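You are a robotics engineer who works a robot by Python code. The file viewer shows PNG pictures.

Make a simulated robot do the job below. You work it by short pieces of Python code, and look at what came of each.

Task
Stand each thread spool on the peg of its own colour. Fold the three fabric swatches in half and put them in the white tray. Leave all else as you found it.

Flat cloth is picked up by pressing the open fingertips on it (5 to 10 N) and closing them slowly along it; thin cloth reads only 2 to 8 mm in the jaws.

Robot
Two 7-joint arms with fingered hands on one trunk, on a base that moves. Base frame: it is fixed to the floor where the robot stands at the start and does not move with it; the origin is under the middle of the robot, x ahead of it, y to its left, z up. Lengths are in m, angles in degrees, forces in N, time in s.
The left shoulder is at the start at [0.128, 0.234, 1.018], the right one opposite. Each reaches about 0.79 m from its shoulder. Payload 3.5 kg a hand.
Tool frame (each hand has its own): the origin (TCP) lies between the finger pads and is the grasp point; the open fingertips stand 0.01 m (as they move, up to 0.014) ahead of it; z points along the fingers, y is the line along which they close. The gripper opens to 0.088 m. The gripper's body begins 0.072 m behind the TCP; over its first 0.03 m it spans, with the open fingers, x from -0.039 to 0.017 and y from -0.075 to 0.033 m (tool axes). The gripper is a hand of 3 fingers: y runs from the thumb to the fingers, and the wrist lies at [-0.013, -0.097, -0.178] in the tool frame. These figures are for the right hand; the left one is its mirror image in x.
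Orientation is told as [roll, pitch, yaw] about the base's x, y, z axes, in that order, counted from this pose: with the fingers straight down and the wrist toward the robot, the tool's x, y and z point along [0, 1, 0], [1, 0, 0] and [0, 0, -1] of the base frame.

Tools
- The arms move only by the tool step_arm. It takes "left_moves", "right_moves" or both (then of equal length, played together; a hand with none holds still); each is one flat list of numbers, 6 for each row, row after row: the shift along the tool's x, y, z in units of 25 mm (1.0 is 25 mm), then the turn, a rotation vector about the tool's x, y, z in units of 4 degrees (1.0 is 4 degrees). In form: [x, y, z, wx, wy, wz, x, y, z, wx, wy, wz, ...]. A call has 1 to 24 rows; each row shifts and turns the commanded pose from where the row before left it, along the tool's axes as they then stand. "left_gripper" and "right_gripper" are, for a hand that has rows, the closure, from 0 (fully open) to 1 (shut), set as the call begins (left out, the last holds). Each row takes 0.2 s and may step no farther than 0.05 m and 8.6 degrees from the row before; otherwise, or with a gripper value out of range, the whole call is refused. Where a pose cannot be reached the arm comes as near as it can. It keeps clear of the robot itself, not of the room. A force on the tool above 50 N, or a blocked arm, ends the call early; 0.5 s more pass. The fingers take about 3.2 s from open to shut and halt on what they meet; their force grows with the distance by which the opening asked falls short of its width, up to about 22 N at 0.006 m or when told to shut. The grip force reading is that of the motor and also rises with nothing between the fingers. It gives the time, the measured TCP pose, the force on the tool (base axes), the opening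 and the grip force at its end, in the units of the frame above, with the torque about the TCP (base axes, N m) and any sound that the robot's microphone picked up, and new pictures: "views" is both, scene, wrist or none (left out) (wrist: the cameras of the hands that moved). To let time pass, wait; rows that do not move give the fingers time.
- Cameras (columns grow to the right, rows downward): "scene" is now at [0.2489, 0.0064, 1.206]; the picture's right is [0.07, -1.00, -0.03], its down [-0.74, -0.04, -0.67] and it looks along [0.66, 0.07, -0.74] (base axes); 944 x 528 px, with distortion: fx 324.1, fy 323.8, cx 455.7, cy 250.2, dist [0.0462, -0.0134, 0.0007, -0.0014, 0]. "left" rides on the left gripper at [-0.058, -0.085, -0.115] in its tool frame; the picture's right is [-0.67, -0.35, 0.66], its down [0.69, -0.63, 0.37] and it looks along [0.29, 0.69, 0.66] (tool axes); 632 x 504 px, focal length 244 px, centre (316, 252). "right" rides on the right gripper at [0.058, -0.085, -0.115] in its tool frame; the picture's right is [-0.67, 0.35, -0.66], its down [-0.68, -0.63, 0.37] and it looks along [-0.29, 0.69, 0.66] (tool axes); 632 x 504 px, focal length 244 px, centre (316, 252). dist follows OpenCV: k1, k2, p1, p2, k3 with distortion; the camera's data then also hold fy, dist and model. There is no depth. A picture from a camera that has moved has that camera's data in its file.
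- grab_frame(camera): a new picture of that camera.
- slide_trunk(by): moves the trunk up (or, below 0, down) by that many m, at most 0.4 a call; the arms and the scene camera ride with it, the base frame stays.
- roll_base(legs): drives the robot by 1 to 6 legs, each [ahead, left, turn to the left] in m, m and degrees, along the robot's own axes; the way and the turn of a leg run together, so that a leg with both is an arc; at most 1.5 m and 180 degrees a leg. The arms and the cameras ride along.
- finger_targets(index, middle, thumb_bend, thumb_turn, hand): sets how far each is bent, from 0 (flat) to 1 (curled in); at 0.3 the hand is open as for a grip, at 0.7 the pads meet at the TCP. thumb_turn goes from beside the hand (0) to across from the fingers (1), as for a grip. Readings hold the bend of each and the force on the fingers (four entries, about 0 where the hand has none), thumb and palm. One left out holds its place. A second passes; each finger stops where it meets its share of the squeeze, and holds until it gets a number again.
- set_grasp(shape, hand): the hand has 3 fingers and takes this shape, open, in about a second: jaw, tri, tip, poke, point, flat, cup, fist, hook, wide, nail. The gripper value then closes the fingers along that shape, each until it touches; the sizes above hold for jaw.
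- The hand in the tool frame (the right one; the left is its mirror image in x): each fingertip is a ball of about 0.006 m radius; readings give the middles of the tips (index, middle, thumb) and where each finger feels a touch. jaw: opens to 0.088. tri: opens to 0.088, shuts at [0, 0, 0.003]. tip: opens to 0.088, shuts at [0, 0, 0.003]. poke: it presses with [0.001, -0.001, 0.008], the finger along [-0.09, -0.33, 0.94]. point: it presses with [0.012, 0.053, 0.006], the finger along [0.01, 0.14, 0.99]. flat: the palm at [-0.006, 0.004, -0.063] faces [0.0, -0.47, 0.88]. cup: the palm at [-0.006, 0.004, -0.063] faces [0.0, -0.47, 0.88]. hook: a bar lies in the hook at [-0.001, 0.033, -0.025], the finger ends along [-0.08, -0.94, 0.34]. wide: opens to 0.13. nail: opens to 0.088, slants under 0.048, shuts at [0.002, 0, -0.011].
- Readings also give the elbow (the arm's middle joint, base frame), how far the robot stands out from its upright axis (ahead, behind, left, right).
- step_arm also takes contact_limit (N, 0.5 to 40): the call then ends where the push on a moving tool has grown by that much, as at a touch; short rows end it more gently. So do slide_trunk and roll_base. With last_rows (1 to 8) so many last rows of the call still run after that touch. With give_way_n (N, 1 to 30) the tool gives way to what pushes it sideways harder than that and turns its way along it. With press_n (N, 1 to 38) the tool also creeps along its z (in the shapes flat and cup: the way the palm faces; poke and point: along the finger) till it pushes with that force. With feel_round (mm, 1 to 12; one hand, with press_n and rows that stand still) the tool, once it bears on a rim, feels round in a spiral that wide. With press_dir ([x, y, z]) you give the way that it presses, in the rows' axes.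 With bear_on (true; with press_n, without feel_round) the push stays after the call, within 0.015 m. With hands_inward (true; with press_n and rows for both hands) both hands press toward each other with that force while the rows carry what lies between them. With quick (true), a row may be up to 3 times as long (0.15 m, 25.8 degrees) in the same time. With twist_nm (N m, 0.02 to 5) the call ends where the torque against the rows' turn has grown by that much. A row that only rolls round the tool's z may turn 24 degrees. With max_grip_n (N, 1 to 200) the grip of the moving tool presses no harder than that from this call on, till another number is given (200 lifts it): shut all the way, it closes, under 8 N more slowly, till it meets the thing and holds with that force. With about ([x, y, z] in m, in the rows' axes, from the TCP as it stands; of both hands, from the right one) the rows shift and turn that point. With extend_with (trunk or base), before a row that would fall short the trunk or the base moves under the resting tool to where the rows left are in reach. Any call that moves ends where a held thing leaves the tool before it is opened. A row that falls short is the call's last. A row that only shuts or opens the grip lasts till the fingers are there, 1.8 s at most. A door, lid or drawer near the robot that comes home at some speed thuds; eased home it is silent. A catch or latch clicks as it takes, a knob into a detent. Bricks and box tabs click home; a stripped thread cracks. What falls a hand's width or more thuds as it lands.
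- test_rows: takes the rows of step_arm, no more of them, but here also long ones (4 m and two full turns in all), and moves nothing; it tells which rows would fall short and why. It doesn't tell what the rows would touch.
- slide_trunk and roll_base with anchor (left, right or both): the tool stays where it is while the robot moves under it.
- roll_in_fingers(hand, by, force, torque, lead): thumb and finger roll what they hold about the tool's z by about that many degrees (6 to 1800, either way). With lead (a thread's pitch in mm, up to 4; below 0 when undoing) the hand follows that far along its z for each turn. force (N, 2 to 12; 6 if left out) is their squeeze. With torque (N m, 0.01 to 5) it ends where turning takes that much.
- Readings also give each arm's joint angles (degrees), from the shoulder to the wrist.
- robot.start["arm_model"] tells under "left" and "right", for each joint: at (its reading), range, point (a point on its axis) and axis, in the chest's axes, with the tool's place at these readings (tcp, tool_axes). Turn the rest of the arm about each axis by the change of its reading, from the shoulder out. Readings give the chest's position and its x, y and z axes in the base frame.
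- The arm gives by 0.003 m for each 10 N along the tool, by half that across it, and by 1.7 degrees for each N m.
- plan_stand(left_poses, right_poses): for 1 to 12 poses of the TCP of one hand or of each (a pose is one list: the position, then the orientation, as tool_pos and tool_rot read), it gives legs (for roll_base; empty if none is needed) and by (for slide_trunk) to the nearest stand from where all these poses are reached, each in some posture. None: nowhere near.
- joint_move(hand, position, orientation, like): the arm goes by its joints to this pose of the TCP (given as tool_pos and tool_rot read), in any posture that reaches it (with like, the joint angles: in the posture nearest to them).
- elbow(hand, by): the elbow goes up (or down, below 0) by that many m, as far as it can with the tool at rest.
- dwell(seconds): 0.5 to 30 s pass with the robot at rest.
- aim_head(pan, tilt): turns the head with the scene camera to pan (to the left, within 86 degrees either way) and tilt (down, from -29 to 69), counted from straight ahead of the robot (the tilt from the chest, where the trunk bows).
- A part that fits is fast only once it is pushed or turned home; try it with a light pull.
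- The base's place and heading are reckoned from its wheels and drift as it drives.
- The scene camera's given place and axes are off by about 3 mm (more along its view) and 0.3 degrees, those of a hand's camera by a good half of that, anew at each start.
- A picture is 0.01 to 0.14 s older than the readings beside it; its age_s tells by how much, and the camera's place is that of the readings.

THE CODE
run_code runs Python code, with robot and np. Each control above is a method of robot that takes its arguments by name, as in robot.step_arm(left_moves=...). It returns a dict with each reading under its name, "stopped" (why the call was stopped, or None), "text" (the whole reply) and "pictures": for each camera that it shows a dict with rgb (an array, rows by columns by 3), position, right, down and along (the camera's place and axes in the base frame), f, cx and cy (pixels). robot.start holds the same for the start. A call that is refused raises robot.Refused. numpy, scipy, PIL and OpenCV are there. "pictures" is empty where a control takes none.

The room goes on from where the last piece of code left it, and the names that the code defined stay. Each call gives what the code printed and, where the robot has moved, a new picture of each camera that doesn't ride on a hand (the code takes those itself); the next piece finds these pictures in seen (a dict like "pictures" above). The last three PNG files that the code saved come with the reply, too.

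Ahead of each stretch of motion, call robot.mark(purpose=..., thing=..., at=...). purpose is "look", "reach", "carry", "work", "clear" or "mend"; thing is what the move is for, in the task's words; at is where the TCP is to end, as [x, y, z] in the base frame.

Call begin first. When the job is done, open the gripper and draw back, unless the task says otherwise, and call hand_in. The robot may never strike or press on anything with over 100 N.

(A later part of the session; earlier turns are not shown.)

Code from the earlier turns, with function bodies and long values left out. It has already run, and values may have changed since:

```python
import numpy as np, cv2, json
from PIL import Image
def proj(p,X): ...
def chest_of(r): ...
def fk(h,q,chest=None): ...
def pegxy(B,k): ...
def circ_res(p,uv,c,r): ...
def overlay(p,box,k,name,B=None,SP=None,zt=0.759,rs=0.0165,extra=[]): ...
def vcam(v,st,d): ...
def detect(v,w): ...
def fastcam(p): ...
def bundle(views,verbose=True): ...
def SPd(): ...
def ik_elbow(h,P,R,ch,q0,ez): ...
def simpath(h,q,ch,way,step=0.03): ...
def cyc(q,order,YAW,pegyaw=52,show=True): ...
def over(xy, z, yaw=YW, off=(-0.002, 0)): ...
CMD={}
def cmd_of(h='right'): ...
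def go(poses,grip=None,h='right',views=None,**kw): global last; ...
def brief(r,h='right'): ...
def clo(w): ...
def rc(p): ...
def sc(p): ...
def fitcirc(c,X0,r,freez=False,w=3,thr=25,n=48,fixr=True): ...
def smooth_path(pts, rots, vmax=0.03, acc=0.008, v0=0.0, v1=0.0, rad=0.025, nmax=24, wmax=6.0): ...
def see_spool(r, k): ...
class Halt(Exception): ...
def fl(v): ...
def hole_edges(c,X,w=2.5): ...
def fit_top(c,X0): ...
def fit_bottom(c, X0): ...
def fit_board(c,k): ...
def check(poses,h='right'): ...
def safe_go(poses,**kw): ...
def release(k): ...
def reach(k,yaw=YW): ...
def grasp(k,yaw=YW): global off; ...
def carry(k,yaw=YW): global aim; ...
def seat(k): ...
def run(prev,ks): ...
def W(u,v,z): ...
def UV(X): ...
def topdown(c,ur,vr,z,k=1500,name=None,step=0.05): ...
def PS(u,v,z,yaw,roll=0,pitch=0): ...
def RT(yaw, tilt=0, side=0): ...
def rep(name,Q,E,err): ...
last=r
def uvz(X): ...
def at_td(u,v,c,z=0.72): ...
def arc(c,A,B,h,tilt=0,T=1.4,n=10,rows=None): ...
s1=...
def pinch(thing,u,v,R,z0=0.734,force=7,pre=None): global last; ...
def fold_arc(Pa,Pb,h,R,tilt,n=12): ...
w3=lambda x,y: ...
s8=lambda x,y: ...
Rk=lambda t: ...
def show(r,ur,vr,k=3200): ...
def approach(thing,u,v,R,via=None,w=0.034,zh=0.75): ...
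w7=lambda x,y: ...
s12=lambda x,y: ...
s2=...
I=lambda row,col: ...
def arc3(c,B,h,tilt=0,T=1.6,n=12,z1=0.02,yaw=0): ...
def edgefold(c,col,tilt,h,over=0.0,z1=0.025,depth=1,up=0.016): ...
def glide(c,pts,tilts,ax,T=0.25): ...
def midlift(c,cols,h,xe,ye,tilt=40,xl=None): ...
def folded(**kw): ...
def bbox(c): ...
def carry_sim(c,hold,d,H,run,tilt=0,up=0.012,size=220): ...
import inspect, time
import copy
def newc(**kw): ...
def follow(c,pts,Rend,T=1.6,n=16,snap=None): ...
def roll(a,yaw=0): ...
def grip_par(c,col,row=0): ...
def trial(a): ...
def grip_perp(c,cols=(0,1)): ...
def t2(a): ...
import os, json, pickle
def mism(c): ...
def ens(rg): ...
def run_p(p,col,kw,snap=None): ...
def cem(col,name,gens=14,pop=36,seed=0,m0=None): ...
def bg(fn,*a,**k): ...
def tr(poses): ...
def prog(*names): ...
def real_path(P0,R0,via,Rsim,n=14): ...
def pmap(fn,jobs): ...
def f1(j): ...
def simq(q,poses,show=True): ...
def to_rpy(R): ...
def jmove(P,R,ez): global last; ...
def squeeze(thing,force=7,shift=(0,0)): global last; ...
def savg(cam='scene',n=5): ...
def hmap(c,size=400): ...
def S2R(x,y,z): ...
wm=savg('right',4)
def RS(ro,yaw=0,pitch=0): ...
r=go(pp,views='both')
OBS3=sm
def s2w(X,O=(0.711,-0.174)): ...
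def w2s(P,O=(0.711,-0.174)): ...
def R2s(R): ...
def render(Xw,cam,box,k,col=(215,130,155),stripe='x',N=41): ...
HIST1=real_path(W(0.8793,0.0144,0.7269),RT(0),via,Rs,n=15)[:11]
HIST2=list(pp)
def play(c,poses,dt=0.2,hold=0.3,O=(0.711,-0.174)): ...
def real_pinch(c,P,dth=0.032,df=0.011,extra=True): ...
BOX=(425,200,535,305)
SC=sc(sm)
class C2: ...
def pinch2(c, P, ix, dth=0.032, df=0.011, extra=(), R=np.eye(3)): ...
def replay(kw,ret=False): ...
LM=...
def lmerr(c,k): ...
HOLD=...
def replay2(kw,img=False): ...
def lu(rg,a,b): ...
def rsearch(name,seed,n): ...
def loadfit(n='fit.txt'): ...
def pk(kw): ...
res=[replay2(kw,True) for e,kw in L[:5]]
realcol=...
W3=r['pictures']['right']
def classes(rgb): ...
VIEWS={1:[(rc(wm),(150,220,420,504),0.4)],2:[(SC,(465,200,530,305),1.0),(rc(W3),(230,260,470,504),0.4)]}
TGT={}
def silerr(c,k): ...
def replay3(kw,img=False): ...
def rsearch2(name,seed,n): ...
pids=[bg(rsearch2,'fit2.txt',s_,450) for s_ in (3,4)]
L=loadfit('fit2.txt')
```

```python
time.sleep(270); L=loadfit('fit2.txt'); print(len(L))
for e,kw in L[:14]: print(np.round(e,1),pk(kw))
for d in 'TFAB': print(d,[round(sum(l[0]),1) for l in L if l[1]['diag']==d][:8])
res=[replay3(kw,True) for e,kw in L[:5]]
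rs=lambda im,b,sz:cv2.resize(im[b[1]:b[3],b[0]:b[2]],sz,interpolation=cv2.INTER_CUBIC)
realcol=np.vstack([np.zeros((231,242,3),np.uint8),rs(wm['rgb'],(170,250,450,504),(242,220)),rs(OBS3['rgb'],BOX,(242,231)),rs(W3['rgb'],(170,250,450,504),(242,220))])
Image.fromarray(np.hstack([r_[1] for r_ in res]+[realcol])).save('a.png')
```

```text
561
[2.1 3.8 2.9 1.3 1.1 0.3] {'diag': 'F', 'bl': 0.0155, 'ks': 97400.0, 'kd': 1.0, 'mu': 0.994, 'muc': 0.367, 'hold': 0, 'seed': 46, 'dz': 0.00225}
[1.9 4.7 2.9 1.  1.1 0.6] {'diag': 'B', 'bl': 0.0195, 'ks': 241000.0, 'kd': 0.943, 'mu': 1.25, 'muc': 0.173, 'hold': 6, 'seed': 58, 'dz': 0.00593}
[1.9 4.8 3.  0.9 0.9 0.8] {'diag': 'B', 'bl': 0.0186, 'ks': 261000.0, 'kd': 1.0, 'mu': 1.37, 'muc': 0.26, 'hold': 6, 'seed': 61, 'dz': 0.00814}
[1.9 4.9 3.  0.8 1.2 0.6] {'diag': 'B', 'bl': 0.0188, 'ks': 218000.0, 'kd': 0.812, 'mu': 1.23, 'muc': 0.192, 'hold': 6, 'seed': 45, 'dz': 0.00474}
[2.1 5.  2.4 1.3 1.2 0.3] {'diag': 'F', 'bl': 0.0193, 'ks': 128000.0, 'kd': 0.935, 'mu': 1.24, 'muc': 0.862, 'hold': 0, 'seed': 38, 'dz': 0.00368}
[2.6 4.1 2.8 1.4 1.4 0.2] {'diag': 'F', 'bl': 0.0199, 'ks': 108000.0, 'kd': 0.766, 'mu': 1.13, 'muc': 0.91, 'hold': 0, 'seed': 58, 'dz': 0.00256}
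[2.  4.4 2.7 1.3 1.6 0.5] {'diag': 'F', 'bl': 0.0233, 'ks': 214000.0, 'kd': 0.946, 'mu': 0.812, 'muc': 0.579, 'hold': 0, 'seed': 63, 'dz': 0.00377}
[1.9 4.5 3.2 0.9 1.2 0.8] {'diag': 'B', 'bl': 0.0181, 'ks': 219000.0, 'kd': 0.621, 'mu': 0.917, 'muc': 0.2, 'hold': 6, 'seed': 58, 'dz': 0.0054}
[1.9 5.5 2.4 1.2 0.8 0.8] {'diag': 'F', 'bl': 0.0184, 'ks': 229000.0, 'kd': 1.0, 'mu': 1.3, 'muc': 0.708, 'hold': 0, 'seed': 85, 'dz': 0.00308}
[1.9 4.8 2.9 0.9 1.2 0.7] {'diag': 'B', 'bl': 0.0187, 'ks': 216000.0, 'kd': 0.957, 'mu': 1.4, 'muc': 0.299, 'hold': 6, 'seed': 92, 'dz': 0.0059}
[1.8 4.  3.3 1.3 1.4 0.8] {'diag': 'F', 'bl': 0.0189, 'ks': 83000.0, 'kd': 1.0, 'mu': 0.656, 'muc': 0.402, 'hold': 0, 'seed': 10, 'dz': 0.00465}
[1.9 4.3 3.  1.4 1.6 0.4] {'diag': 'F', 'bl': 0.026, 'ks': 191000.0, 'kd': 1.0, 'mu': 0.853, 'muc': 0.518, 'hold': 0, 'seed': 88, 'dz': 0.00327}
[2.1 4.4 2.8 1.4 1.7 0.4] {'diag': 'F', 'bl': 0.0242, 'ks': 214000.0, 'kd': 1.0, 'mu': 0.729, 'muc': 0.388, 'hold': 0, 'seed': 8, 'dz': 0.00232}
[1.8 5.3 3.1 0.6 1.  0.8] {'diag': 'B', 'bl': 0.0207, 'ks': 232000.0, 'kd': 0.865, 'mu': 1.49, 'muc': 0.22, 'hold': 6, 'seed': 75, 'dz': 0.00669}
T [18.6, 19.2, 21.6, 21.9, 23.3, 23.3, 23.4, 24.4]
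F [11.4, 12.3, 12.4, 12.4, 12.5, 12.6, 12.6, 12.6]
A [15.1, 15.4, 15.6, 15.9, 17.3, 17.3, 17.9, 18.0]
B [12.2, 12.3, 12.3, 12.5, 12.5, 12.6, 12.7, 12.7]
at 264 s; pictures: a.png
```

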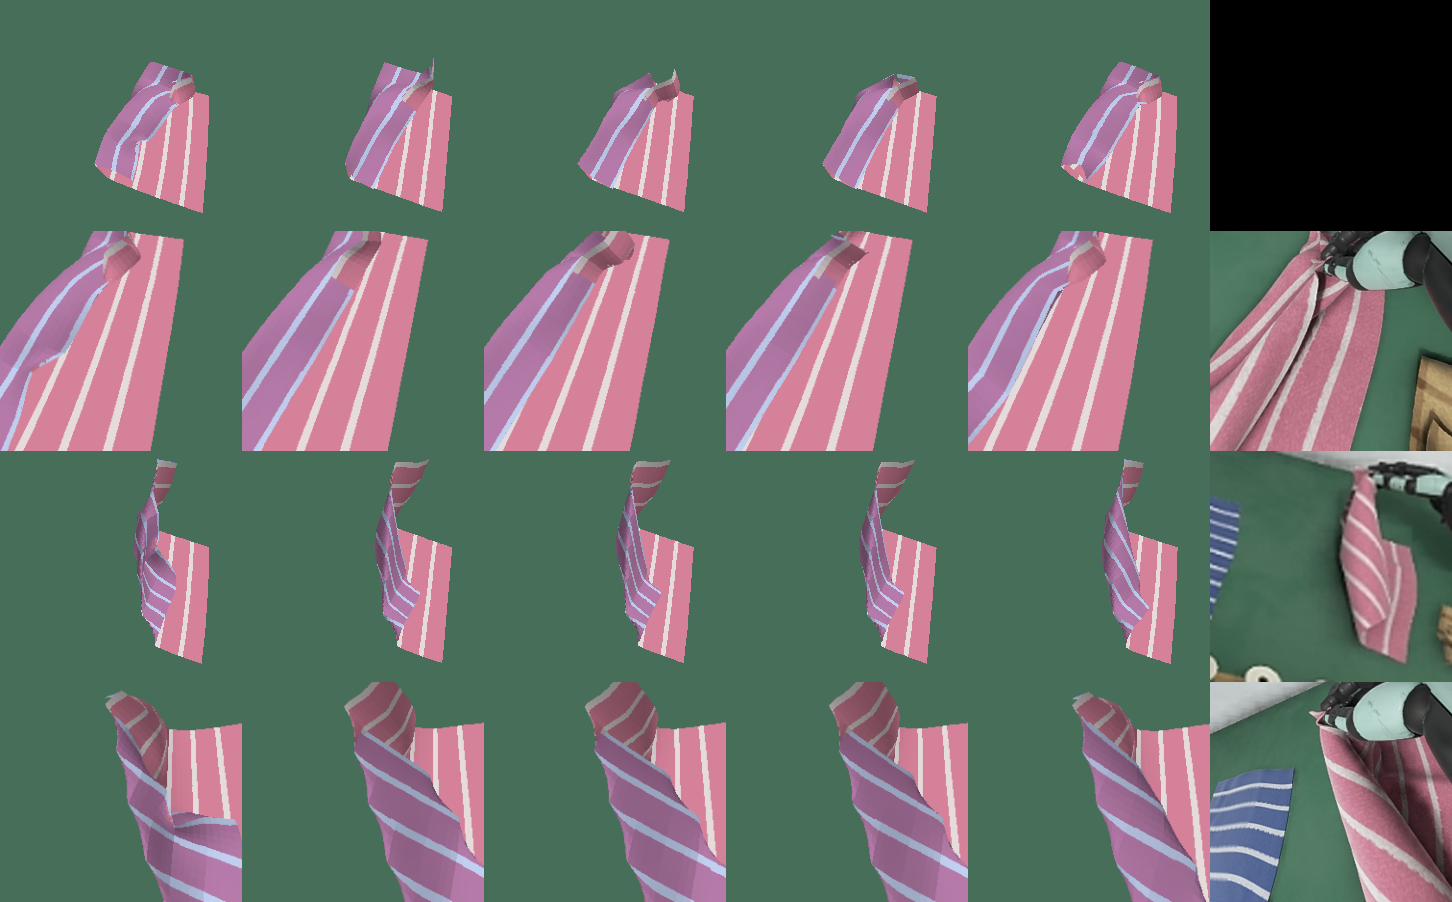

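```python
for p_ in pids:
    try: os.kill(p_,9); os.waitpid(p_,0)
    except Exception: pass
L=loadfit('fit2.txt'); sel=[l for l in L if l[1]['diag']=='F'][:16]+[l for l in L if l[1]['diag']=='B'][:4]
ENS=[kw for e,kw in sel]; STATES=pmap(lambda kw:(lambda c:(c.x,c.P,c.R,c.held,c.loc,c.sgn))(replay3(kw,True)[2]),ENS)
def mk(kw): return C2(**{k:v for k,v in kw.items() if k not in ('hold','dth','dz')})
def restore(kw,st):
    c=mk(kw); c.x,c.P,c.R,c.held,c.loc,c.sgn=[np.array(a) for a in st]; return c
CS=[restore(k,s_) for k,s_ in zip(ENS,STATES)]
HP=np.array([[x,y,z] for x in (-0.039,0.017) for y in (-0.075,0.033) for z in (-0.072,-0.10)]+[[-0.024,0.05,-0.045],[0.02,0.05,-0.045],[-0.015,0.03,0.0],[-0.012,-0.04,-0.03]])
HS=np.array([[-0.013,-0.097,-0.178,0.05],[-0.013,-0.06,-0.125,0.045],[0.058,-0.085,-0.115,0.025]]); SH=np.array(fk('right',np.array(last['right_joint angles']),chest_of(last))[2][1]); print(uvz(SH))
def penal(poses,zmin=0.748,reach=0.562):
    pe=0
    for P,R in poses:
        a=(P+HP@R.T)[:,2].min(); S_=P+HS[:,:3]@R.T
        pe=max(pe,0.728-a,zmin-(S_[:,2]-HS[:,3]).min(),np.linalg.norm(S_[0]-SH)-reach)
    return pe
from scipy.interpolate import CubicSpline, PchipInterpolator
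def spline(P0,o0,pts,oris,n=None,vm=0.02,RF=None):
    # pts: list of positions; oris: {index:(roll,yaw,pitch)}
    RF=RF or RS; P=np.array([P0]+list(pts)); s=np.r_[0,np.cumsum(np.linalg.norm(np.diff(P,axis=0),axis=1)+0.004)]; cs=CubicSpline(s,P,bc_type='natural')
    ks_=sorted(oris); oc=PchipInterpolator([0]+[s[k+1] for k in ks_],np.array([o0]+[oris[k] for k in ks_],float)); n=n or int(np.clip(s[-1]/vm,6,24)); out=[]
    for i in range(1,n+1):
        t=i/n; t=(0.4*t+0.6*(3*t*t-2*t**3))*s[-1]; out.append((cs(t),RF(*oc(t))))
    return out
def mism(c):
    X=c.x.reshape(9,9,3); d=np.linalg.norm((X[:4]-X[:4:-1])[...,:2],axis=2)*1000
    return d.mean(),d.max(),d[0].mean(),c.x[:,2].max()*1000
def cost(c): a,b,e,h=mism(c); return a+0.15*b+0.1*h
PNOW=CMD['right'][0].copy()
def path_now(p): return spline(PNOW,(78,10,-14),s2w(np.reshape(p[:12],(4,3))),{1:p[12:15],3:p[15:18]})
def ev_now(p,rg):
    ps=path_now(p); pe=penal(ps)
    if pe>0.02: return 200+pe*1000
    out=[]
    for k in rg.choice(len(CS),2,replace=False):
        c=copy.deepcopy(CS[k]); play(c,ps,dt=0.16,hold=0.1); c.settle(0.4); out.append(cost(c))
    return np.mean(out)+pe*2000
def cem2(ev,m,sd,name,gens=16,pop=40,seed=0,el=9):
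    rg=np.random.default_rng(seed); m=np.array(m,float); sd=np.array(sd,float); sd0=sd.copy()
    for g in range(gens):
        P=m+sd*rg.standard_normal((pop,len(m))); S=[]
        for p in P:
            try: S.append(ev(p,rg))
            except Exception: S.append(999)
        S=np.nan_to_num(np.array(S),nan=999); o=np.argsort(S)[:el]; m=0.25*m+0.75*P[o].mean(0); sd=np.maximum(0.65*sd+0.35*P[o].std(0),0.2*sd0)
        with open(name,'a') as f: f.write(json.dumps([g,float(np.median(S)),float(S[o].mean()),m.round(4).tolist(),sd.round(4).tolist()])+'\n')
sd_=[0.03,0.02,0.02]*3+[0.015,0.012,0.012]+[20,20,15,12,20,15]
mA=[0.11,0.175,0.085, 0.10,0.175,0.07, 0.06,0.175,0.065, 0.035,0.175,0.05, 65,5,-10, 68,5,-12]
mB=[0.15,0.18,0.065, 0.17,0.17,0.04, 0.09,0.16,0.075, 0.035,0.175,0.05, 30,5,-5, 68,5,-12]
pids=[bg(cem2,ev_now,mA,sd_,'nA.txt'),bg(cem2,ev_now,mB,sd_,'nB.txt',seed=1)]
time.sleep(240); prog('nA.txt','nB.txt')
```

```text
[ 0.2925 -0.0976  1.0068]
nA.txt [(0, 229, 64), (1, 102, 59), (2, 80, 50), (3, 65, 50)]
    [0.0683, 0.1739, 0.0736, 0.0733, 0.157, 0.0789, 0.073, 0.1623, 0.0592, 0.0411, 0.1718, 0.0493, 64.0844, 30.821, -22.0775, 56.4913, 26.7074, -17.1989] 
    [0.0203, 0.0171, 0.0217, 0.0196, 0.016, 0.0159, 0.0297, 0.0124, 0.0111, 0.0117, 0.0094, 0.0078, 12.7289, 14.9117, 13.6216, 9.0114, 12.3398, 8.0886]
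nB.txt [(0, 234, 72), (1, 82, 65), (2, 78, 63)]
    [0.144, 0.1726, 0.069, 0.1616, 0.1669, 0.0374, 0.0798, 0.1629, 0.0827, 0.0325, 0.1726, 0.0495, 29.1736, 8.0153, -5.7782, 60.2385, 21.6608, -13.248] 
    [0.0216, 0.0198, 0.0154, 0.0256, 0.0185, 0.0141, 0.0205, 0.0165, 0.0188, 0.0103, 0.0101, 0.0097, 13.3071, 13.9048, 9.6536, 10.6612, 14.631, 12.1263]
at 264 s; pictures: none, as the robot has not moved
```

```python
time.sleep(290); prog('nA.txt','nB.txt')
```

```text
nA.txt [(0, 229, 64), (1, 102, 59), (2, 80, 50), (3, 65, 50), (4, 63, 44), (5, 66, 50), (6, 59, 44), (7, 65, 48), (8, 61, 44), (9, 57, 39)]
    [0.0667, 0.1637, 0.0785, 0.0748, 0.1483, 0.0815, 0.064, 0.1587, 0.0626, 0.0348, 0.1653, 0.0499, 68.3724, 40.4195, -15.273, 60.809, 13.444, -10.4126] 
    [0.0151, 0.011, 0.0151, 0.0185, 0.0142, 0.0114, 0.0219, 0.0088, 0.0073, 0.0086, 0.0059, 0.0063, 10.2669, 10.5893, 11.9932, 5.865, 7.19, 7.3397]
nB.txt [(0, 234, 72), (1, 82, 65), (2, 78, 63), (3, 71, 55), (4, 70, 56), (5, 67, 49), (6, 64, 51)]
    [0.1417, 0.1642, 0.0785, 0.1505, 0.1638, 0.042, 0.0797, 0.1659, 0.0839, 0.0378, 0.1712, 0.0418, 22.9811, -0.2295, 4.4975, 56.9675, 36.042, -18.9894] 
    [0.0127, 0.0149, 0.0145, 0.018, 0.0165, 0.0099, 0.0181, 0.0162, 0.0139, 0.0083, 0.0061, 0.0079, 12.0845, 10.7577, 9.1613, 10.2187, 14.4393, 9.9566]
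at 264 s; pictures: none, as the robot has not moved
```

```python
def draw(c,size=200,ctr=(0.1,0.1),span=0.3,side=False):
    X=c.x; im=np.zeros((size,size,3),np.uint8); im[:]=(62,110,80)
    # as seen from the robot: u (sim y) up, v (sim x) to the left
    p=np.stack([(ctr[0]-X[:,0])/span+0.5,(ctr[1]-X[:,1])/span+0.5],1)*size; dep=X[:,2]
    nr=np.cross(X[c.T[:,1]]-X[c.T[:,0]],X[c.T[:,2]]-X[c.T[:,0]]); nr/=np.linalg.norm(nr,axis=1,keepdims=True)
    for t in np.argsort(dep[c.T].mean(1)):
        col=np.array((228,198,150) if nr[t,2]>0 else (150,175,235))*(0.5+0.5*abs(nr[t,2])); q=(p[c.T[t]]*4).astype(np.int32)
        cv2.fillConvexPoly(im,q,tuple(map(int,col)),shift=2); cv2.polylines(im,[q],True,tuple(map(int,col*0.6)),1,shift=2)
    n=c.n
    for k in (0,n-1,n*n-n,n*n-1): cv2.circle(im,tuple(p[k].astype(int)),3,(255,0,0) if k>n else (255,255,0),-1)
    return im
def lastm(n): return json.loads(open(n).readlines()[-1])[3]
time.sleep(200); prog('nA.txt','nB.txt'); rows=[]
for n in ('nA.txt','nB.txt'):
    ps=path_now(np.array(lastm(n))); a=[];b=[]
    for k in range(0,20,3):
        c=copy.deepcopy(CS[k]); play(c,ps,dt=0.16,hold=0.1); a.append(draw(c)); c.settle(0.4); b.append(draw(c)); print(n,k,np.round(mism(c)))
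    rows+=[np.hstack(a),np.hstack(b)]
Image.fromarray(np.vstack([np.hstack([draw(CS[k]) for k in range(0,20,3)])]+rows)).save('a.png')
```

```text
nA.txt [(0, 229, 64), (1, 102, 59), (2, 80, 50), (3, 65, 50), (4, 63, 44), (5, 66, 50), (6, 59, 44), (7, 65, 48), (8, 61, 44), (9, 57, 39), (10, 60, 41), (11, 55, 40), (12, 54, 38), (13, 59, 43), (14, 57, 42)]
    [0.071, 0.161, 0.0792, 0.0671, 0.1331, 0.085, 0.0548, 0.1624, 0.0708, 0.0422, 0.1639, 0.0484, 72.4468, 37.0429, -24.1466, 59.682, 19.7232, -7.5405] 
    [0.0134, 0.0101, 0.0128, 0.0103, 0.0142, 0.0126, 0.0132, 0.0061, 0.0082, 0.0061, 0.0053, 0.0044, 10.5443, 10.1051, 11.9776, 5.0868, 6.4346, 4.2375]
nB.txt [(0, 234, 72), (1, 82, 65), (2, 78, 63), (3, 71, 55), (4, 70, 56), (5, 67, 49), (6, 64, 51), (7, 69, 52), (8, 64, 44), (9, 64, 50)]
    [0.1465, 0.1604, 0.0732, 0.1544, 0.1605, 0.043, 0.0778, 0.1673, 0.0799, 0.0369, 0.1669, 0.0435, 18.5414, -3.4589, 1.0583, 58.6504, 49.4389, -16.9924] 
    [0.0154, 0.0128, 0.0112, 0.0155, 0.0132, 0.0077, 0.0166, 0.0117, 0.0123, 0.0072, 0.0051, 0.0057, 10.6955, 13.0096, 8.3848, 8.6819, 12.8066, 9.5667]
nA.txt 0 [ 41. 109.  70.  38.]
nA.txt 3 [ 21. 109.  39.  29.]
nA.txt 6 [ 11. 108.  25.   6.]
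nA.txt 9 [ 46. 121.  71.  33.]
nA.txt 12 [ 41. 100.  64.  42.]
nA.txt 15 [ 46. 142.  86.  31.]
nA.txt 18 [14. 78. 39. 28.]
nB.txt 0 [ 44. 109.  67.  37.]
nB.txt 3 [ 42. 157.  72.   8.]
nB.txt 6 [14. 38. 23. 27.]
nB.txt 9 [ 45. 144.  78.  33.]
nB.txt 12 [ 40. 147.  65.  21.]
nB.txt 15 [ 46. 144.  87.  25.]
nB.txt 18 [15. 80. 29. 30.]
at 264 s; pictures: a.png
```

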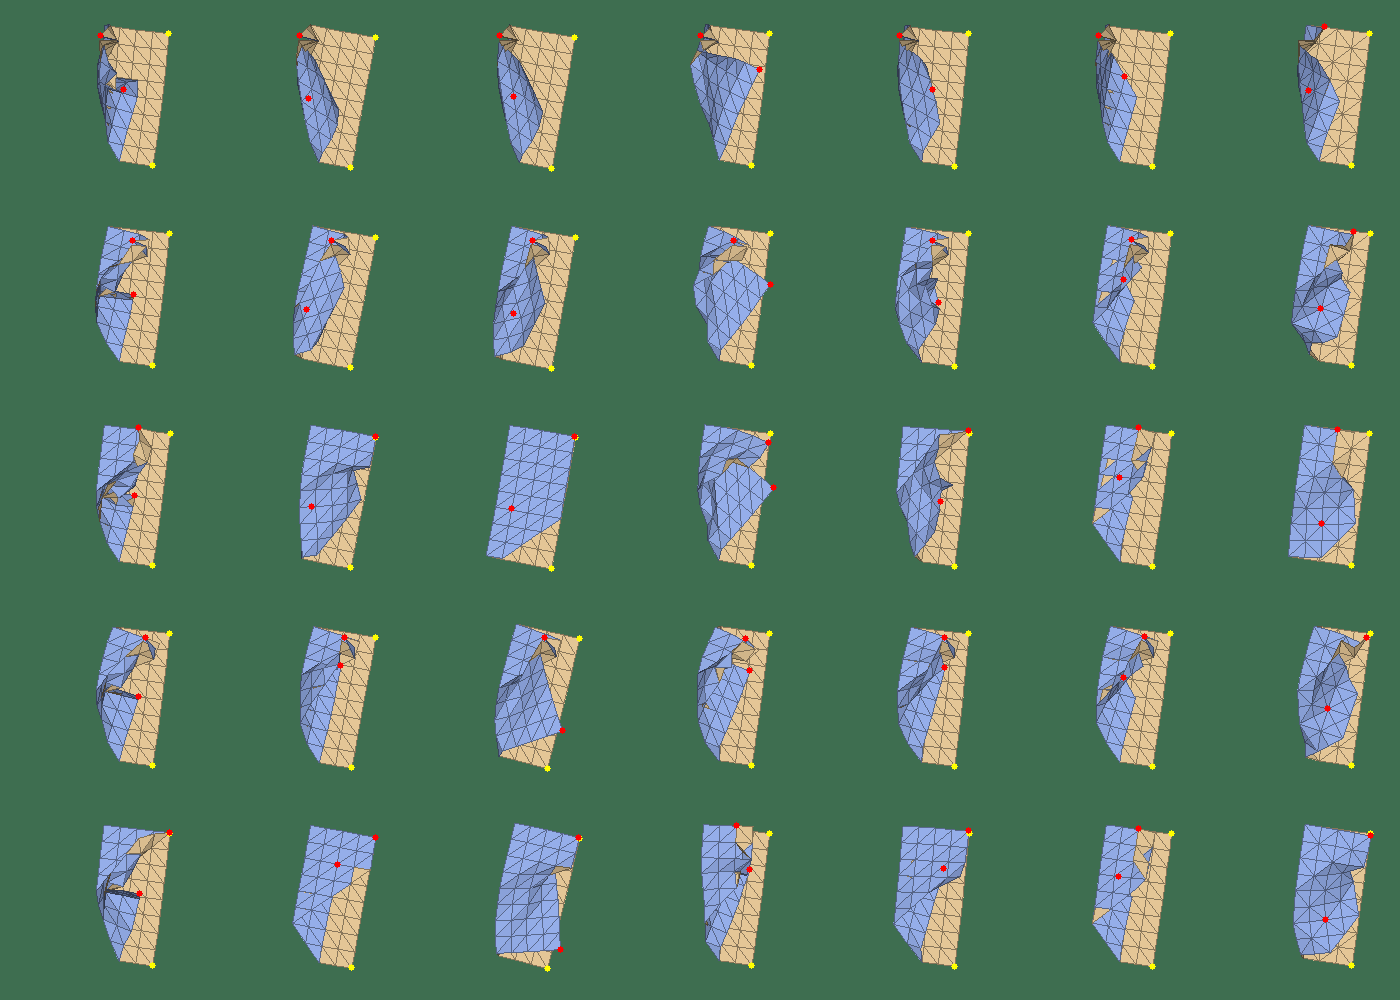

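```python
def killall():
    for p_ in pids:
        try: os.kill(p_,9); os.waitpid(p_,0)
        except Exception: pass
killall()
def start_par(kw,col,k):
    c=mk(kw); y=0.2-0.025*col; dth=0.032 if k%2 else 0.026
    pinch2(c,[0.189,y-0.005,0.0104],[I(0,col-1),I(0,col),I(0,col+1)],dth=dth,df=0.043-dth); c.P=c.P+[0,0,kw['dz']]
    c.keep([I(0,col-1),I(0,col),I(0,col+1)]+([I(1,col)] if k%4==3 else [])); return c
def path_flat(p,col): return spline(s2w(np.array([0.189,0.195-0.025*col,0.0104])),(0,0,0),s2w(np.reshape(p[:12],(4,3))),{1:p[12:15],3:p[15:18]})
def job_flat(cols,seed,gens=10,pop=32):
    for col in cols:
        S0=[start_par(kw,col,k) for k,kw in enumerate(ENS)]; y=0.195-0.025*col
        def ev(p,rg):
            ps=path_flat(p,col); pe=penal(ps,zmin=0.748 if col<5 else 0.775)
            if pe>0.02: return 200+pe*1000
            c=copy.deepcopy(S0[rg.integers(len(S0))]); play(c,ps,dt=0.16,hold=0.1); c.settle(0.4); return cost(c)+pe*2000
        m=[0.165,y,0.055, 0.105,y,0.078, 0.05,y,0.062, 0.022,y,0.04, 30,0,-5, 55,10,-10]
        cem2(ev,m,[0.012,0.015,0.015, 0.015,0.022,0.018, 0.015,0.022,0.014, 0.012,0.012,0.01, 15,15,10,10,15,10],'f%d.txt'%col,gens=gens,pop=pop,seed=seed,el=8)
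pids=[bg(job_flat,(4,7,2,6),0),bg(job_flat,(1,3,5),1)]
time.sleep(290); prog('f4.txt','f1.txt')
```

```text
f4.txt [(0, 70, 43), (1, 62, 42), (2, 68, 53), (3, 68, 44), (4, 60, 43), (5, 62, 47), (6, 63, 41), (7, 63, 41), (8, 61, 48), (9, 59, 35)]
    [0.1623, 0.1034, 0.0687, 0.11, 0.0921, 0.072, 0.0647, 0.0937, 0.0675, 0.0069, 0.0822, 0.0398, 47.8131, -0.2046, -10.6809, 55.0883, 24.694, -19.8874] 
    [0.0079, 0.01, 0.0119, 0.0073, 0.011, 0.0083, 0.0158, 0.0108, 0.009, 0.0077, 0.0092, 0.0048, 9.8049, 11.5153, 4.0401, 8.3423, 9.994, 7.503]
f1.txt [(0, 109, 57), (1, 81, 47), (2, 83, 51), (3, 72, 32), (4, 59, 29), (5, 61, 25), (6, 49, 26), (7, 57, 29), (8, 46, 27), (9, 37, 17)]
    [0.1716, 0.1553, 0.0673, 0.0994, 0.118, 0.0592, 0.033, 0.1299, 0.0522, 0.0299, 0.1527, 0.0366, 21.209, 6.4102, 2.9768, 46.704, 19.9322, -2.6243] 
    [0.0059, 0.0097, 0.0098, 0.0126, 0.0132, 0.0125, 0.0122, 0.0132, 0.0124, 0.0053, 0.0086, 0.0049, 6.2305, 12.3477, 6.7836, 6.6827, 12.1145, 6.1419]
at 264 s; pictures: none, as the robot has not moved
```

```python
time.sleep(295); prog('f4.txt','f1.txt','f7.txt','f3.txt')
```

```text
f4.txt [(0, 70, 43), (1, 62, 42), (2, 68, 53), (3, 68, 44), (4, 60, 43), (5, 62, 47), (6, 63, 41), (7, 63, 41), (8, 61, 48), (9, 59, 35)]
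    [0.1623, 0.1034, 0.0687, 0.11, 0.0921, 0.072, 0.0647, 0.0937, 0.0675, 0.0069, 0.0822, 0.0398, 47.8131, -0.2046, -10.6809, 55.0883, 24.694, -19.8874] 
    [0.0079, 0.01, 0.0119, 0.0073, 0.011, 0.0083, 0.0158, 0.0108, 0.009, 0.0077, 0.0092, 0.0048, 9.8049, 11.5153, 4.0401, 8.3423, 9.994, 7.503]
f1.txt [(0, 109, 57), (1, 81, 47), (2, 83, 51), (3, 72, 32), (4, 59, 29), (5, 61, 25), (6, 49, 26), (7, 57, 29), (8, 46, 27), (9, 37, 17)]
    [0.1716, 0.1553, 0.0673, 0.0994, 0.118, 0.0592, 0.033, 0.1299, 0.0522, 0.0299, 0.1527, 0.0366, 21.209, 6.4102, 2.9768, 46.704, 19.9322, -2.6243] 
    [0.0059, 0.0097, 0.0098, 0.0126, 0.0132, 0.0125, 0.0122, 0.0132, 0.0124, 0.0053, 0.0086, 0.0049, 6.2305, 12.3477, 6.7836, 6.6827, 12.1145, 6.1419]
f7.txt [(0, 60, 32), (1, 72, 24), (2, 57, 28), (3, 57, 16), (4, 46, 21), (5, 43, 10), (6, 33, 7), (7, 36, 15), (8, 27, 7), (9, 43, 9)]
    [0.1655, 0.0133, 0.0475, 0.1288, 0.04, 0.0706, 0.0531, 0.0627, 0.0618, 0.0303, 0.0244, 0.0417, 33.9802, 8.8923, -5.9469, 48.4168, 22.9849, -5.4807] 
    [0.0125, 0.0098, 0.0069, 0.0196, 0.0119, 0.0119, 0.0071, 0.0096, 0.0105, 0.005, 0.0073, 0.0068, 9.0909, 17.3412, 7.4532, 8.4503, 5.3131, 6.6298]
f3.txt [(0, 84, 55), (1, 70, 46), (2, 71, 53), (3, 67, 38), (4, 60, 40), (5, 55, 35), (6, 58, 43), (7, 47, 31), (8, 55, 34), (9, 53, 36)]
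    [0.1711, 0.1241, 0.0633, 0.1105, 0.0788, 0.0838, 0.0375, 0.0853, 0.0548, 0.0189, 0.1049, 0.0433, 38.9973, 13.5751, -7.1338, 55.6503, 14.7487, -10.3836] 
    [0.0095, 0.0106, 0.0088, 0.0096, 0.014, 0.0096, 0.0069, 0.0108, 0.0068, 0.009, 0.0059, 0.0056, 12.2282, 5.6318, 5.9179, 10.0025, 10.0623, 5.1956]
at 264 s; pictures: none, as the robot has not moved
```

```python
time.sleep(295); prog('f7.txt','f3.txt','f2.txt','f5.txt','f6.txt')
```

```text
f7.txt [(0, 60, 32), (1, 72, 24), (2, 57, 28), (3, 57, 16), (4, 46, 21), (5, 43, 10), (6, 33, 7), (7, 36, 15), (8, 27, 7), (9, 43, 9)]
    [0.1655, 0.0133, 0.0475, 0.1288, 0.04, 0.0706, 0.0531, 0.0627, 0.0618, 0.0303, 0.0244, 0.0417, 33.9802, 8.8923, -5.9469, 48.4168, 22.9849, -5.4807] 
    [0.0125, 0.0098, 0.0069, 0.0196, 0.0119, 0.0119, 0.0071, 0.0096, 0.0105, 0.005, 0.0073, 0.0068, 9.0909, 17.3412, 7.4532, 8.4503, 5.3131, 6.6298]
f3.txt [(0, 84, 55), (1, 70, 46), (2, 71, 53), (3, 67, 38), (4, 60, 40), (5, 55, 35), (6, 58, 43), (7, 47, 31), (8, 55, 34), (9, 53, 36)]
    [0.1711, 0.1241, 0.0633, 0.1105, 0.0788, 0.0838, 0.0375, 0.0853, 0.0548, 0.0189, 0.1049, 0.0433, 38.9973, 13.5751, -7.1338, 55.6503, 14.7487, -10.3836] 
    [0.0095, 0.0106, 0.0088, 0.0096, 0.014, 0.0096, 0.0069, 0.0108, 0.0068, 0.009, 0.0059, 0.0056, 12.2282, 5.6318, 5.9179, 10.0025, 10.0623, 5.1956]
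f2.txt [(0, 89, 65), (1, 78, 39), (2, 81, 56), (3, 95, 56), (4, 79, 52), (5, 68, 39), (6, 69, 43), (7, 70, 47), (8, 60, 40), (9, 50, 28)]
    [0.1817, 0.1528, 0.055, 0.1094, 0.1206, 0.0668, 0.0539, 0.1084, 0.0584, 0.0179, 0.1353, 0.0507, 23.8895, 12.2014, -7.3496, 30.6025, 3.4338, -11.7767] 
    [0.0095, 0.0109, 0.0113, 0.0091, 0.0109, 0.0098, 0.0128, 0.0131, 0.0074, 0.008, 0.0044, 0.0075, 9.6519, 9.7071, 8.8214, 5.9273, 6.5318, 7.5749]
f5.txt [(0, 64, 41), (1, 67, 48), (2, 62, 44), (3, 66, 44), (4, 64, 46), (5, 60, 45), (6, 58, 36), (7, 56, 39), (8, 54, 37), (9, 52, 34)]
    [0.1671, 0.0558, 0.0642, 0.0933, 0.0749, 0.0614, 0.0423, 0.0734, 0.0584, 0.0161, 0.0584, 0.0469, 43.2325, 8.0818, -3.5764, 48.6338, 17.7223, -21.1688] 
    [0.0099, 0.0146, 0.0096, 0.0098, 0.0121, 0.008, 0.0072, 0.011, 0.0083, 0.0077, 0.0071, 0.0068, 7.7145, 7.9361, 5.8979, 6.062, 8.0066, 5.4303]
f6.txt [(0, 66, 37), (1, 56, 37), (2, 61, 47), (3, 57, 37), (4, 53, 35), (5, 45, 28), (6, 53, 42), (7, 51, 24), (8, 49, 31)]
    [0.1594, 0.0454, 0.054, 0.1022, 0.0858, 0.0631, 0.0419, 0.0745, 0.0692, 0.0252, 0.0464, 0.0453, 35.6515, 0.7243, 0.7025, 49.008, 15.2997, -14.8553] 
    [0.0097, 0.0135, 0.0058, 0.0112, 0.0151, 0.0123, 0.0081, 0.0171, 0.0105, 0.0091, 0.007, 0.0083, 9.4936, 9.7561, 6.7744, 5.0443, 9.3025, 6.9624]
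at 264 s; pictures: none, as the robot has not moved
```

```python
killall()
def lastsd(n): return json.loads(open(n).readlines()[-1])[4]
def job_more(col,src,dst,seed,gens=16,pop=36,nm=2):
    S0=[start_par(kw,col,k) for k,kw in enumerate(ENS)]
    def ev(p,rg):
        ps=path_flat(p,col); pe=penal(ps,zmin=0.748 if col<5 else 0.775)
        if pe>0.02: return 200+pe*1000
        o=[]
        for k in rg.choice(len(S0),nm,replace=False):
            c=copy.deepcopy(S0[k]); play(c,ps,dt=0.16,hold=0.1); c.settle(0.4); o.append(cost(c))
        return np.mean(o)+pe*2000
    cem2(ev,lastm(src),np.array(lastsd(src))*1.1,dst,gens=gens,pop=pop,seed=seed,el=8)
def unflat(c):
    X=c.x-c.x.mean(0); Y=c.rest-c.rest.mean(0); u_,s_,vt=np.linalg.svd(X[:,:2].T@Y[:,:2]); Rr=u_@np.diag([1,np.linalg.det(u_@vt)])@vt
    d=np.hypot(np.linalg.norm(X[:,:2]-Y[:,:2]@Rr.T,axis=1),c.x[:,2]); return 1000*(d.mean()+0.15*d.max()),np.degrees(np.arctan2(Rr[1,0],Rr[0,0])),c.x.mean(0)[:2]
def path_un(p): return spline(PNOW,(78,10,-14),s2w(np.reshape(p[:12],(4,3))),{1:p[12:15],3:p[15:18]},vm=0.024)
def ev_un(p,rg):
    ps=path_un(p); pe=penal(ps); out=[]
    if pe>0.02: return 200+pe*1000
    for k in rg.choice(len(CS),2,replace=False):
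        c=copy.deepcopy(CS[k]); play(c,ps,dt=0.16,hold=0.15); u_,ang,ct=unflat(c); out.append(u_+0.15*abs(ang)+1000*max(0,c.x[:,0].max()-0.215)*0.5)
    return np.mean(out)+pe*2000
mU=[0.10,0.18,0.14, 0.13,0.18,0.13, 0.175,0.18,0.07, 0.195,0.18,0.018, 40,5,-5, 0,0,0]
pids=[bg(job_more,1,'f1.txt','g1.txt',2),bg(cem2,ev_un,mU,[0.03,0.025,0.03, 0.03,0.025,0.03, 0.02,0.02,0.02, 0.01,0.015,0.002, 25,25,15,10,15,8],'un.txt',gens=12,pop=32,seed=3,el=8)]
time.sleep(295); prog('g1.txt','un.txt')
```

```text
g1.txt [(0, 44, 25), (1, 46, 32), (2, 35, 16), (3, 36, 16), (4, 41, 23)]
    [0.1759, 0.1504, 0.0629, 0.1055, 0.1193, 0.0646, 0.0272, 0.1332, 0.0515, 0.0279, 0.1399, 0.0309, 19.6125, 8.548, 4.1745, 45.9397, 1.4087, -4.6308] 
    [0.0044, 0.0063, 0.0071, 0.0106, 0.0102, 0.0096, 0.0145, 0.0082, 0.0081, 0.0033, 0.0095, 0.006, 4.4334, 10.2941, 4.8039, 5.0094, 12.7321, 6.1758]
un.txt [(0, 89, 65), (1, 78, 64), (2, 71, 65), (3, 70, 60), (4, 67, 61), (5, 66, 59)]
    [0.1062, 0.1665, 0.1101, 0.1289, 0.1413, 0.1003, 0.1944, 0.1704, 0.0675, 0.2034, 0.1774, 0.0159, 50.9499, 26.5662, 4.0893, -0.5911, 11.8051, -0.1211] 
    [0.0258, 0.0139, 0.0162, 0.0293, 0.0174, 0.0161, 0.0118, 0.013, 0.0203, 0.006, 0.0143, 0.0017, 20.8548, 12.3095, 10.7873, 6.3029, 9.1561, 5.1909]
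at 264 s; pictures: none, as the robot has not moved
```

```python
time.sleep(295); prog('g1.txt','un.txt')
```

```text
g1.txt [(0, 44, 25), (1, 46, 32), (2, 35, 16), (3, 36, 16), (4, 41, 23), (5, 37, 12), (6, 32, 13), (7, 32, 10), (8, 33, 14)]
    [0.1745, 0.1512, 0.0655, 0.1, 0.1221, 0.0603, 0.0285, 0.1353, 0.0519, 0.0295, 0.1458, 0.0357, 24.0109, 9.2633, 7.3852, 48.6401, 5.21, -5.1762] 
    [0.0043, 0.0045, 0.0069, 0.0094, 0.0069, 0.0082, 0.0136, 0.006, 0.0063, 0.0029, 0.008, 0.0044, 4.39, 8.3705, 4.1497, 5.0235, 10.5225, 4.1817]
un.txt [(0, 89, 65), (1, 78, 64), (2, 71, 65), (3, 70, 60), (4, 67, 61), (5, 66, 59), (6, 62, 55), (7, 62, 54), (8, 61, 52), (9, 61, 52), (10, 62, 54), (11, 59, 53)]
    [0.1159, 0.1588, 0.0942, 0.1184, 0.1395, 0.0958, 0.1879, 0.1567, 0.0794, 0.2011, 0.1773, 0.0158, 47.4479, 35.2326, -9.3226, -1.9879, 16.0226, 1.5242] 
    [0.019, 0.0075, 0.0135, 0.0223, 0.0135, 0.0111, 0.0095, 0.0091, 0.0152, 0.0037, 0.0093, 0.0012, 12.7518, 7.4459, 7.5637, 4.9255, 7.678, 3.3922]
at 264 s; pictures: none, as the robot has not moved
```

```python
def seq(ks,segs,size=170,rel=True,src=None,span=0.36):
    def one(k):
        c=copy.deepcopy((src or CS)[k]); o=[]
        for ps in segs: play(c,ps,dt=0.17,hold=0.25); o.append(draw(c,size,span=span))
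        if rel: c.settle(0.4); o.append(draw(c,size,span=span))
        return np.vstack(o),c
    res=pmap(one,list(ks)); return np.hstack([a for a,_ in res]),[c for _,c in res]
ps=path_un(np.array(lastm('un.txt')))
a,cs=seq(range(0,20,3),[ps[:len(ps)//2],ps[len(ps)//2:]],rel=False); print([round(unflat(c)[0]) for c in cs])
s1=spline(PNOW,(78,10,-14),s2w([[0.10,0.15,0.2],[0.09,0.11,0.30]]),{1:(45,10,-10)},vm=0.025)
s2=spline(s1[-1][0],(45,10,-10),s2w([[0.06,0.06,0.25],[0.11,0.10,0.13],[0.16,0.15,0.05],[0.195,0.18,0.016]]),{3:(0,0,0)},vm=0.025)
b,cs=seq(range(0,20,3),[s1,s2[:9],s2[9:]],rel=False); print([round(unflat(c)[0]) for c in cs])
Image.fromarray(np.vstack([a,b])).save('a.png')
```

```text
Traceback (most recent call last):
  File "code107", line 10, in <module>
    a,cs=seq(range(0,20,3),[ps[:len(ps)//2],ps[len(ps)//2:]],rel=False); print([round(unflat(c)[0]) for c in cs])
         ~~~^^^^^^^^^^^^^^^^^^^^^^^^^^^^^^^^^^^^^^^^^^^^^^^^^^^^^^^^^^^
  File "code107", line 8, in seq
    res=pmap(one,list(ks)); return np.hstack([a for a,_ in res]),[c for _,c in res]
  File "code82", line 5, in pmap
    a=[fn(j) for j in jobs[:h]]; os.waitpid(pid,0); b=pickle.load(open(f,'rb')); os.remove(f); return a+b
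                                                      ~~~~~~~~~~~^^^^^^^^^^^^^^
EOFError: Ran out of input
at 264 s; pictures: none, as the robot has not moved
```

```python
def undict(d): c=C2.__new__(C2); c.__dict__.update(d); return c
def seq(ks,segs,size=170,rel=True,src=None,span=0.36):
    def one(k):
        c=copy.deepcopy((src or CS)[k]); o=[]
        for ps in segs: play(c,ps,dt=0.17,hold=0.25); o.append(draw(c,size,span=span))
        if rel: c.settle(0.4); o.append(draw(c,size,span=span))
        return np.vstack(o),c.__dict__
    res=pmap(one,list(ks)); return np.hstack([a for a,_ in res]),[undict(c) for _,c in res]
ps=path_un(np.array(lastm('un.txt')))
a,cs=seq(range(0,20,3),[ps[:len(ps)//2],ps[len(ps)//2:]],rel=False); print([round(unflat(c)[0]) for c in cs])
s1=spline(PNOW,(78,10,-14),s2w([[0.10,0.15,0.2],[0.09,0.11,0.30]]),{1:(45,10,-10)},vm=0.025)
s2=spline(s1[-1][0],(45,10,-10),s2w([[0.06,0.06,0.25],[0.11,0.10,0.13],[0.16,0.15,0.05],[0.195,0.18,0.016]]),{3:(0,0,0)},vm=0.025)
b,cs=seq(range(0,20,3),[s1,s2[:9],s2[9:]],rel=False); print([round(unflat(c)[0]) for c in cs])
Image.fromarray(np.vstack([a,b])).save('a.png'); prog('g1.txt')
```

```text
[60, 53, 57, 66, 64, 59, 52]
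[76, 89, 110, 99, 81, 84, 100]
g1.txt [(0, 44, 25), (1, 46, 32), (2, 35, 16), (3, 36, 16), (4, 41, 23), (5, 37, 12), (6, 32, 13), (7, 32, 10), (8, 33, 14), (9, 25, 13)]
    [0.1744, 0.1522, 0.0677, 0.1027, 0.1245, 0.0614, 0.0287, 0.1327, 0.0505, 0.0297, 0.1466, 0.035, 24.1221, 10.8242, 7.2119, 49.0527, 2.9083, -5.0701] 
    [0.004, 0.004, 0.0065, 0.0101, 0.0067, 0.0075, 0.0137, 0.0061, 0.0056, 0.0027, 0.0072, 0.0046, 3.8099, 8.9203, 3.7848, 5.1446, 11.207, 3.7757]
at 264 s; pictures: a.png
```

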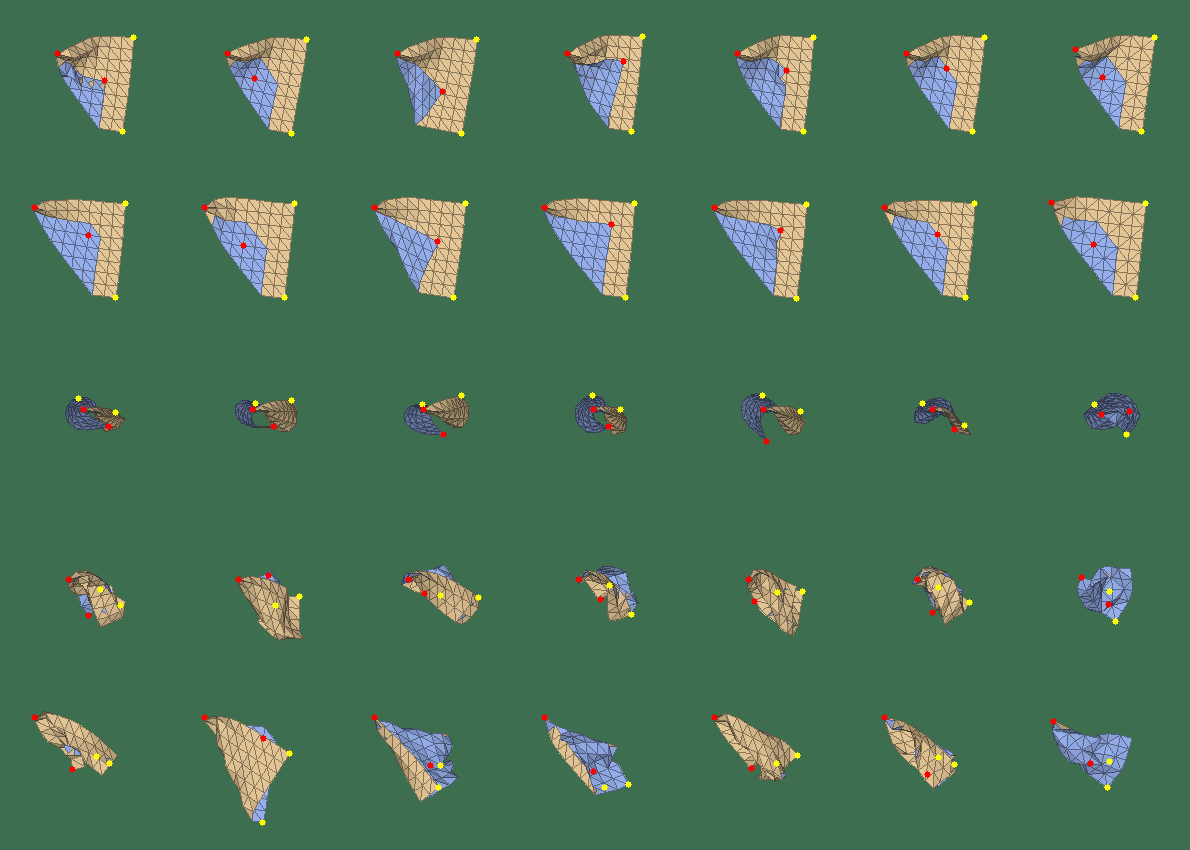

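```python
killall(); prog('g1.txt')
def tuck(c):
    X=c.x; nz=np.cross(X[c.T[:,1]]-X[c.T[:,0]],X[c.T[:,2]]-X[c.T[:,0]])[:,2]/c.h**2; m=c.rest[c.T].mean(1)
    near=(0.2-m[:,0])+m[:,1]<0.14; zc=X[c.T].mean(1)[:,2]
    a=nz[near]; return 0.0 if (a>0.5).all() and zc[near].max()<0.004 else float(((1+a)/2).sum())
def path_un2(p): return spline(PNOW,(78,10,-14),s2w(np.reshape(p[:12],(4,3))),{0:p[12:15],2:p[15:18],3:p[18:21]},vm=0.024)
def ev_un2(p,rg):
    ps=path_un2(p); pe=penal(ps); out=[]
    if pe>0.02: return 200+pe*1000
    for k in rg.choice(len(CS),2,replace=False):
        c=copy.deepcopy(CS[k]); play(c,ps,dt=0.16,hold=0.15); u_,ang,ct=unflat(c); out.append(u_*0.7+2*tuck(c)+0.1*abs(ang)+500*max(0,c.x[:,0].max()-0.215))
    return np.mean(out)+pe*2000
sdU=[0.04,0.04,0.035, 0.04,0.045,0.04, 0.03,0.04,0.025, 0.012,0.025,0.002, 30,35,20,25,35,15,10,25,8]
mU1=[0.12,0.15,0.14, 0.18,0.12,0.14, 0.20,0.15,0.07, 0.195,0.18,0.018, 60,20,-5, 10,20,0, 0,10,0]
mU2=[0.10,0.14,0.19, 0.16,0.13,0.17, 0.17,0.20,0.07, 0.19,0.19,0.018, 45,50,-5, 0,50,0, 0,20,0]
pids=[bg(cem2,ev_un2,m_,sdU,n_,gens=14,pop=36,seed=s_,el=8) for m_,n_,s_ in ((mU1,'u1.txt',5),(mU2,'u2.txt',6))]
time.sleep(290); prog('u1.txt','u2.txt')
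```

```text
g1.txt [(0, 44, 25), (1, 46, 32), (2, 35, 16), (3, 36, 16), (4, 41, 23), (5, 37, 12), (6, 32, 13), (7, 32, 10), (8, 33, 14), (9, 25, 13), (10, 30, 12)]
    [0.1747, 0.1528, 0.0651, 0.1083, 0.1266, 0.0592, 0.0258, 0.1335, 0.0487, 0.0296, 0.1461, 0.0351, 24.599, 12.667, 6.6378, 50.6226, 2.2123, -4.4273] 
    [0.0041, 0.0035, 0.0072, 0.0092, 0.007, 0.0081, 0.0146, 0.0057, 0.0062, 0.0027, 0.0063, 0.0041, 3.722, 9.259, 3.698, 5.1076, 9.7304, 3.3963]
u1.txt [(0, 139, 67), (1, 88, 54), (2, 88, 57), (3, 66, 53)]
    [0.1242, 0.1394, 0.1166, 0.1553, 0.1211, 0.1031, 0.19, 0.134, 0.0788, 0.1889, 0.1816, 0.0168, 46.1727, 23.7209, -1.3949, 16.3658, 20.2917, -1.5503, 8.3622, 21.1809, 3.9421] 
    [0.0247, 0.0259, 0.0256, 0.0308, 0.0323, 0.0262, 0.0287, 0.0348, 0.0238, 0.0101, 0.021, 0.0015, 29.348, 18.0623, 15.988, 20.2206, 29.3177, 14.9152, 6.4904, 22.5782, 5.7524]
u2.txt [(0, 232, 89), (1, 136, 74), (2, 119, 67), (3, 85, 58), (4, 78, 55)]
    [0.0868, 0.1257, 0.1467, 0.1078, 0.1331, 0.1383, 0.1711, 0.1858, 0.0946, 0.1919, 0.1707, 0.0197, 22.5587, 7.2728, -8.1429, 18.9516, 38.3489, -0.7311, -2.9223, 14.8724, 3.6051] 
    [0.0498, 0.0227, 0.0278, 0.0217, 0.036, 0.0226, 0.0216, 0.0263, 0.0186, 0.0096, 0.014, 0.0017, 27.1087, 24.2943, 10.2617, 15.5206, 29.8671, 8.595, 6.9228, 14.4618, 7.463]
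at 264 s; pictures: none, as the robot has not moved
```

```python
time.sleep(295); prog('u1.txt','u2.txt')
```

```text
u1.txt [(0, 139, 67), (1, 88, 54), (2, 88, 57), (3, 66, 53), (4, 56, 46), (5, 62, 50), (6, 58, 48), (7, 53, 46), (8, 50, 47), (9, 50, 47)]
    [0.131, 0.1235, 0.1082, 0.1334, 0.1423, 0.1054, 0.1491, 0.1482, 0.0526, 0.1828, 0.1887, 0.017, 42.8929, 31.4848, -7.7538, 11.0749, 10.8789, 7.2098, 6.4856, -10.667, 6.1583] 
    [0.0181, 0.016, 0.0156, 0.0184, 0.0158, 0.0179, 0.02, 0.0264, 0.0162, 0.0078, 0.0126, 0.0011, 15.0264, 18.0535, 10.5881, 14.3895, 16.569, 8.8223, 6.6098, 17.5958, 5.6325]
u2.txt [(0, 232, 89), (1, 136, 74), (2, 119, 67), (3, 85, 58), (4, 78, 55), (5, 70, 53), (6, 61, 50), (7, 56, 48), (8, 50, 47)]
    [0.077, 0.1279, 0.1303, 0.0977, 0.1373, 0.1257, 0.1745, 0.1652, 0.0751, 0.1947, 0.1789, 0.0194, 35.2914, 23.7007, -14.1326, 15.7537, 21.5796, -0.0504, -1.9809, 11.9405, 3.8445] 
    [0.0469, 0.015, 0.0235, 0.0191, 0.0234, 0.0163, 0.0156, 0.0175, 0.0134, 0.0054, 0.0112, 0.0015, 22.3339, 18.8732, 8.349, 13.9593, 23.8947, 6.7371, 4.4727, 10.3927, 5.8715]
at 264 s; pictures: none, as the robot has not moved
```

```python
time.sleep(200); prog('u1.txt','u2.txt'); ims=[]
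for n in ('u1.txt','u2.txt'):
    ps=path_un2(np.array(lastm(n))); k=len(ps)//3
    a,cs=seq(range(0,20,2),[ps[:k],ps[k:2*k],ps[2*k:]],size=140,rel=False); print([(round(unflat(c)[0]),round(tuck(c))) for c in cs]); ims.append(a)
Image.fromarray(np.vstack(ims)).save('a.png')
```

```text
u1.txt [(0, 139, 67), (1, 88, 54), (2, 88, 57), (3, 66, 53), (4, 56, 46), (5, 62, 50), (6, 58, 48), (7, 53, 46), (8, 50, 47), (9, 50, 47), (10, 48, 45), (11, 50, 47), (12, 48, 47), (13, 48, 47)]
    [0.1148, 0.1289, 0.1025, 0.1247, 0.1518, 0.091, 0.1544, 0.1626, 0.0494, 0.1842, 0.1843, 0.0182, 54.3765, 29.2809, 1.9084, 19.0419, 13.6466, 6.5889, 7.3871, -10.0134, 4.3358] 
    [0.0203, 0.0126, 0.0136, 0.0173, 0.015, 0.0151, 0.0201, 0.016, 0.0171, 0.0052, 0.0091, 0.001, 12.6531, 12.9728, 11.8407, 13.0231, 13.0717, 7.9506, 5.2473, 9.7797, 4.4875]
u2.txt [(0, 232, 89), (1, 136, 74), (2, 119, 67), (3, 85, 58), (4, 78, 55), (5, 70, 53), (6, 61, 50), (7, 56, 48), (8, 50, 47), (9, 50, 46), (10, 48, 46), (11, 47, 46)]
    [0.0776, 0.1231, 0.1172, 0.0986, 0.1354, 0.1218, 0.1595, 0.1583, 0.0652, 0.1983, 0.1788, 0.0184, 48.8845, 25.1764, -18.653, 16.2634, 11.8815, -3.2842, -2.3408, 6.5852, -1.2945] 
    [0.0452, 0.0139, 0.015, 0.0172, 0.0146, 0.0152, 0.0151, 0.0146, 0.0111, 0.0046, 0.0107, 0.0012, 25.0196, 16.0416, 5.8764, 12.1802, 18.3218, 5.1801, 3.5882, 9.2666, 5.1631]
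[(57, 4), (47, 7), (61, 1), (11, 0), (53, 4), (54, 6), (66, 0), (66, 0), (53, 4), (53, 4)]
[(59, 2), (50, 6), (58, 3), (37, 14), (53, 4), (53, 6), (65, 0), (65, 0), (53, 4), (53, 4)]
at 264 s; pictures: a.png
```

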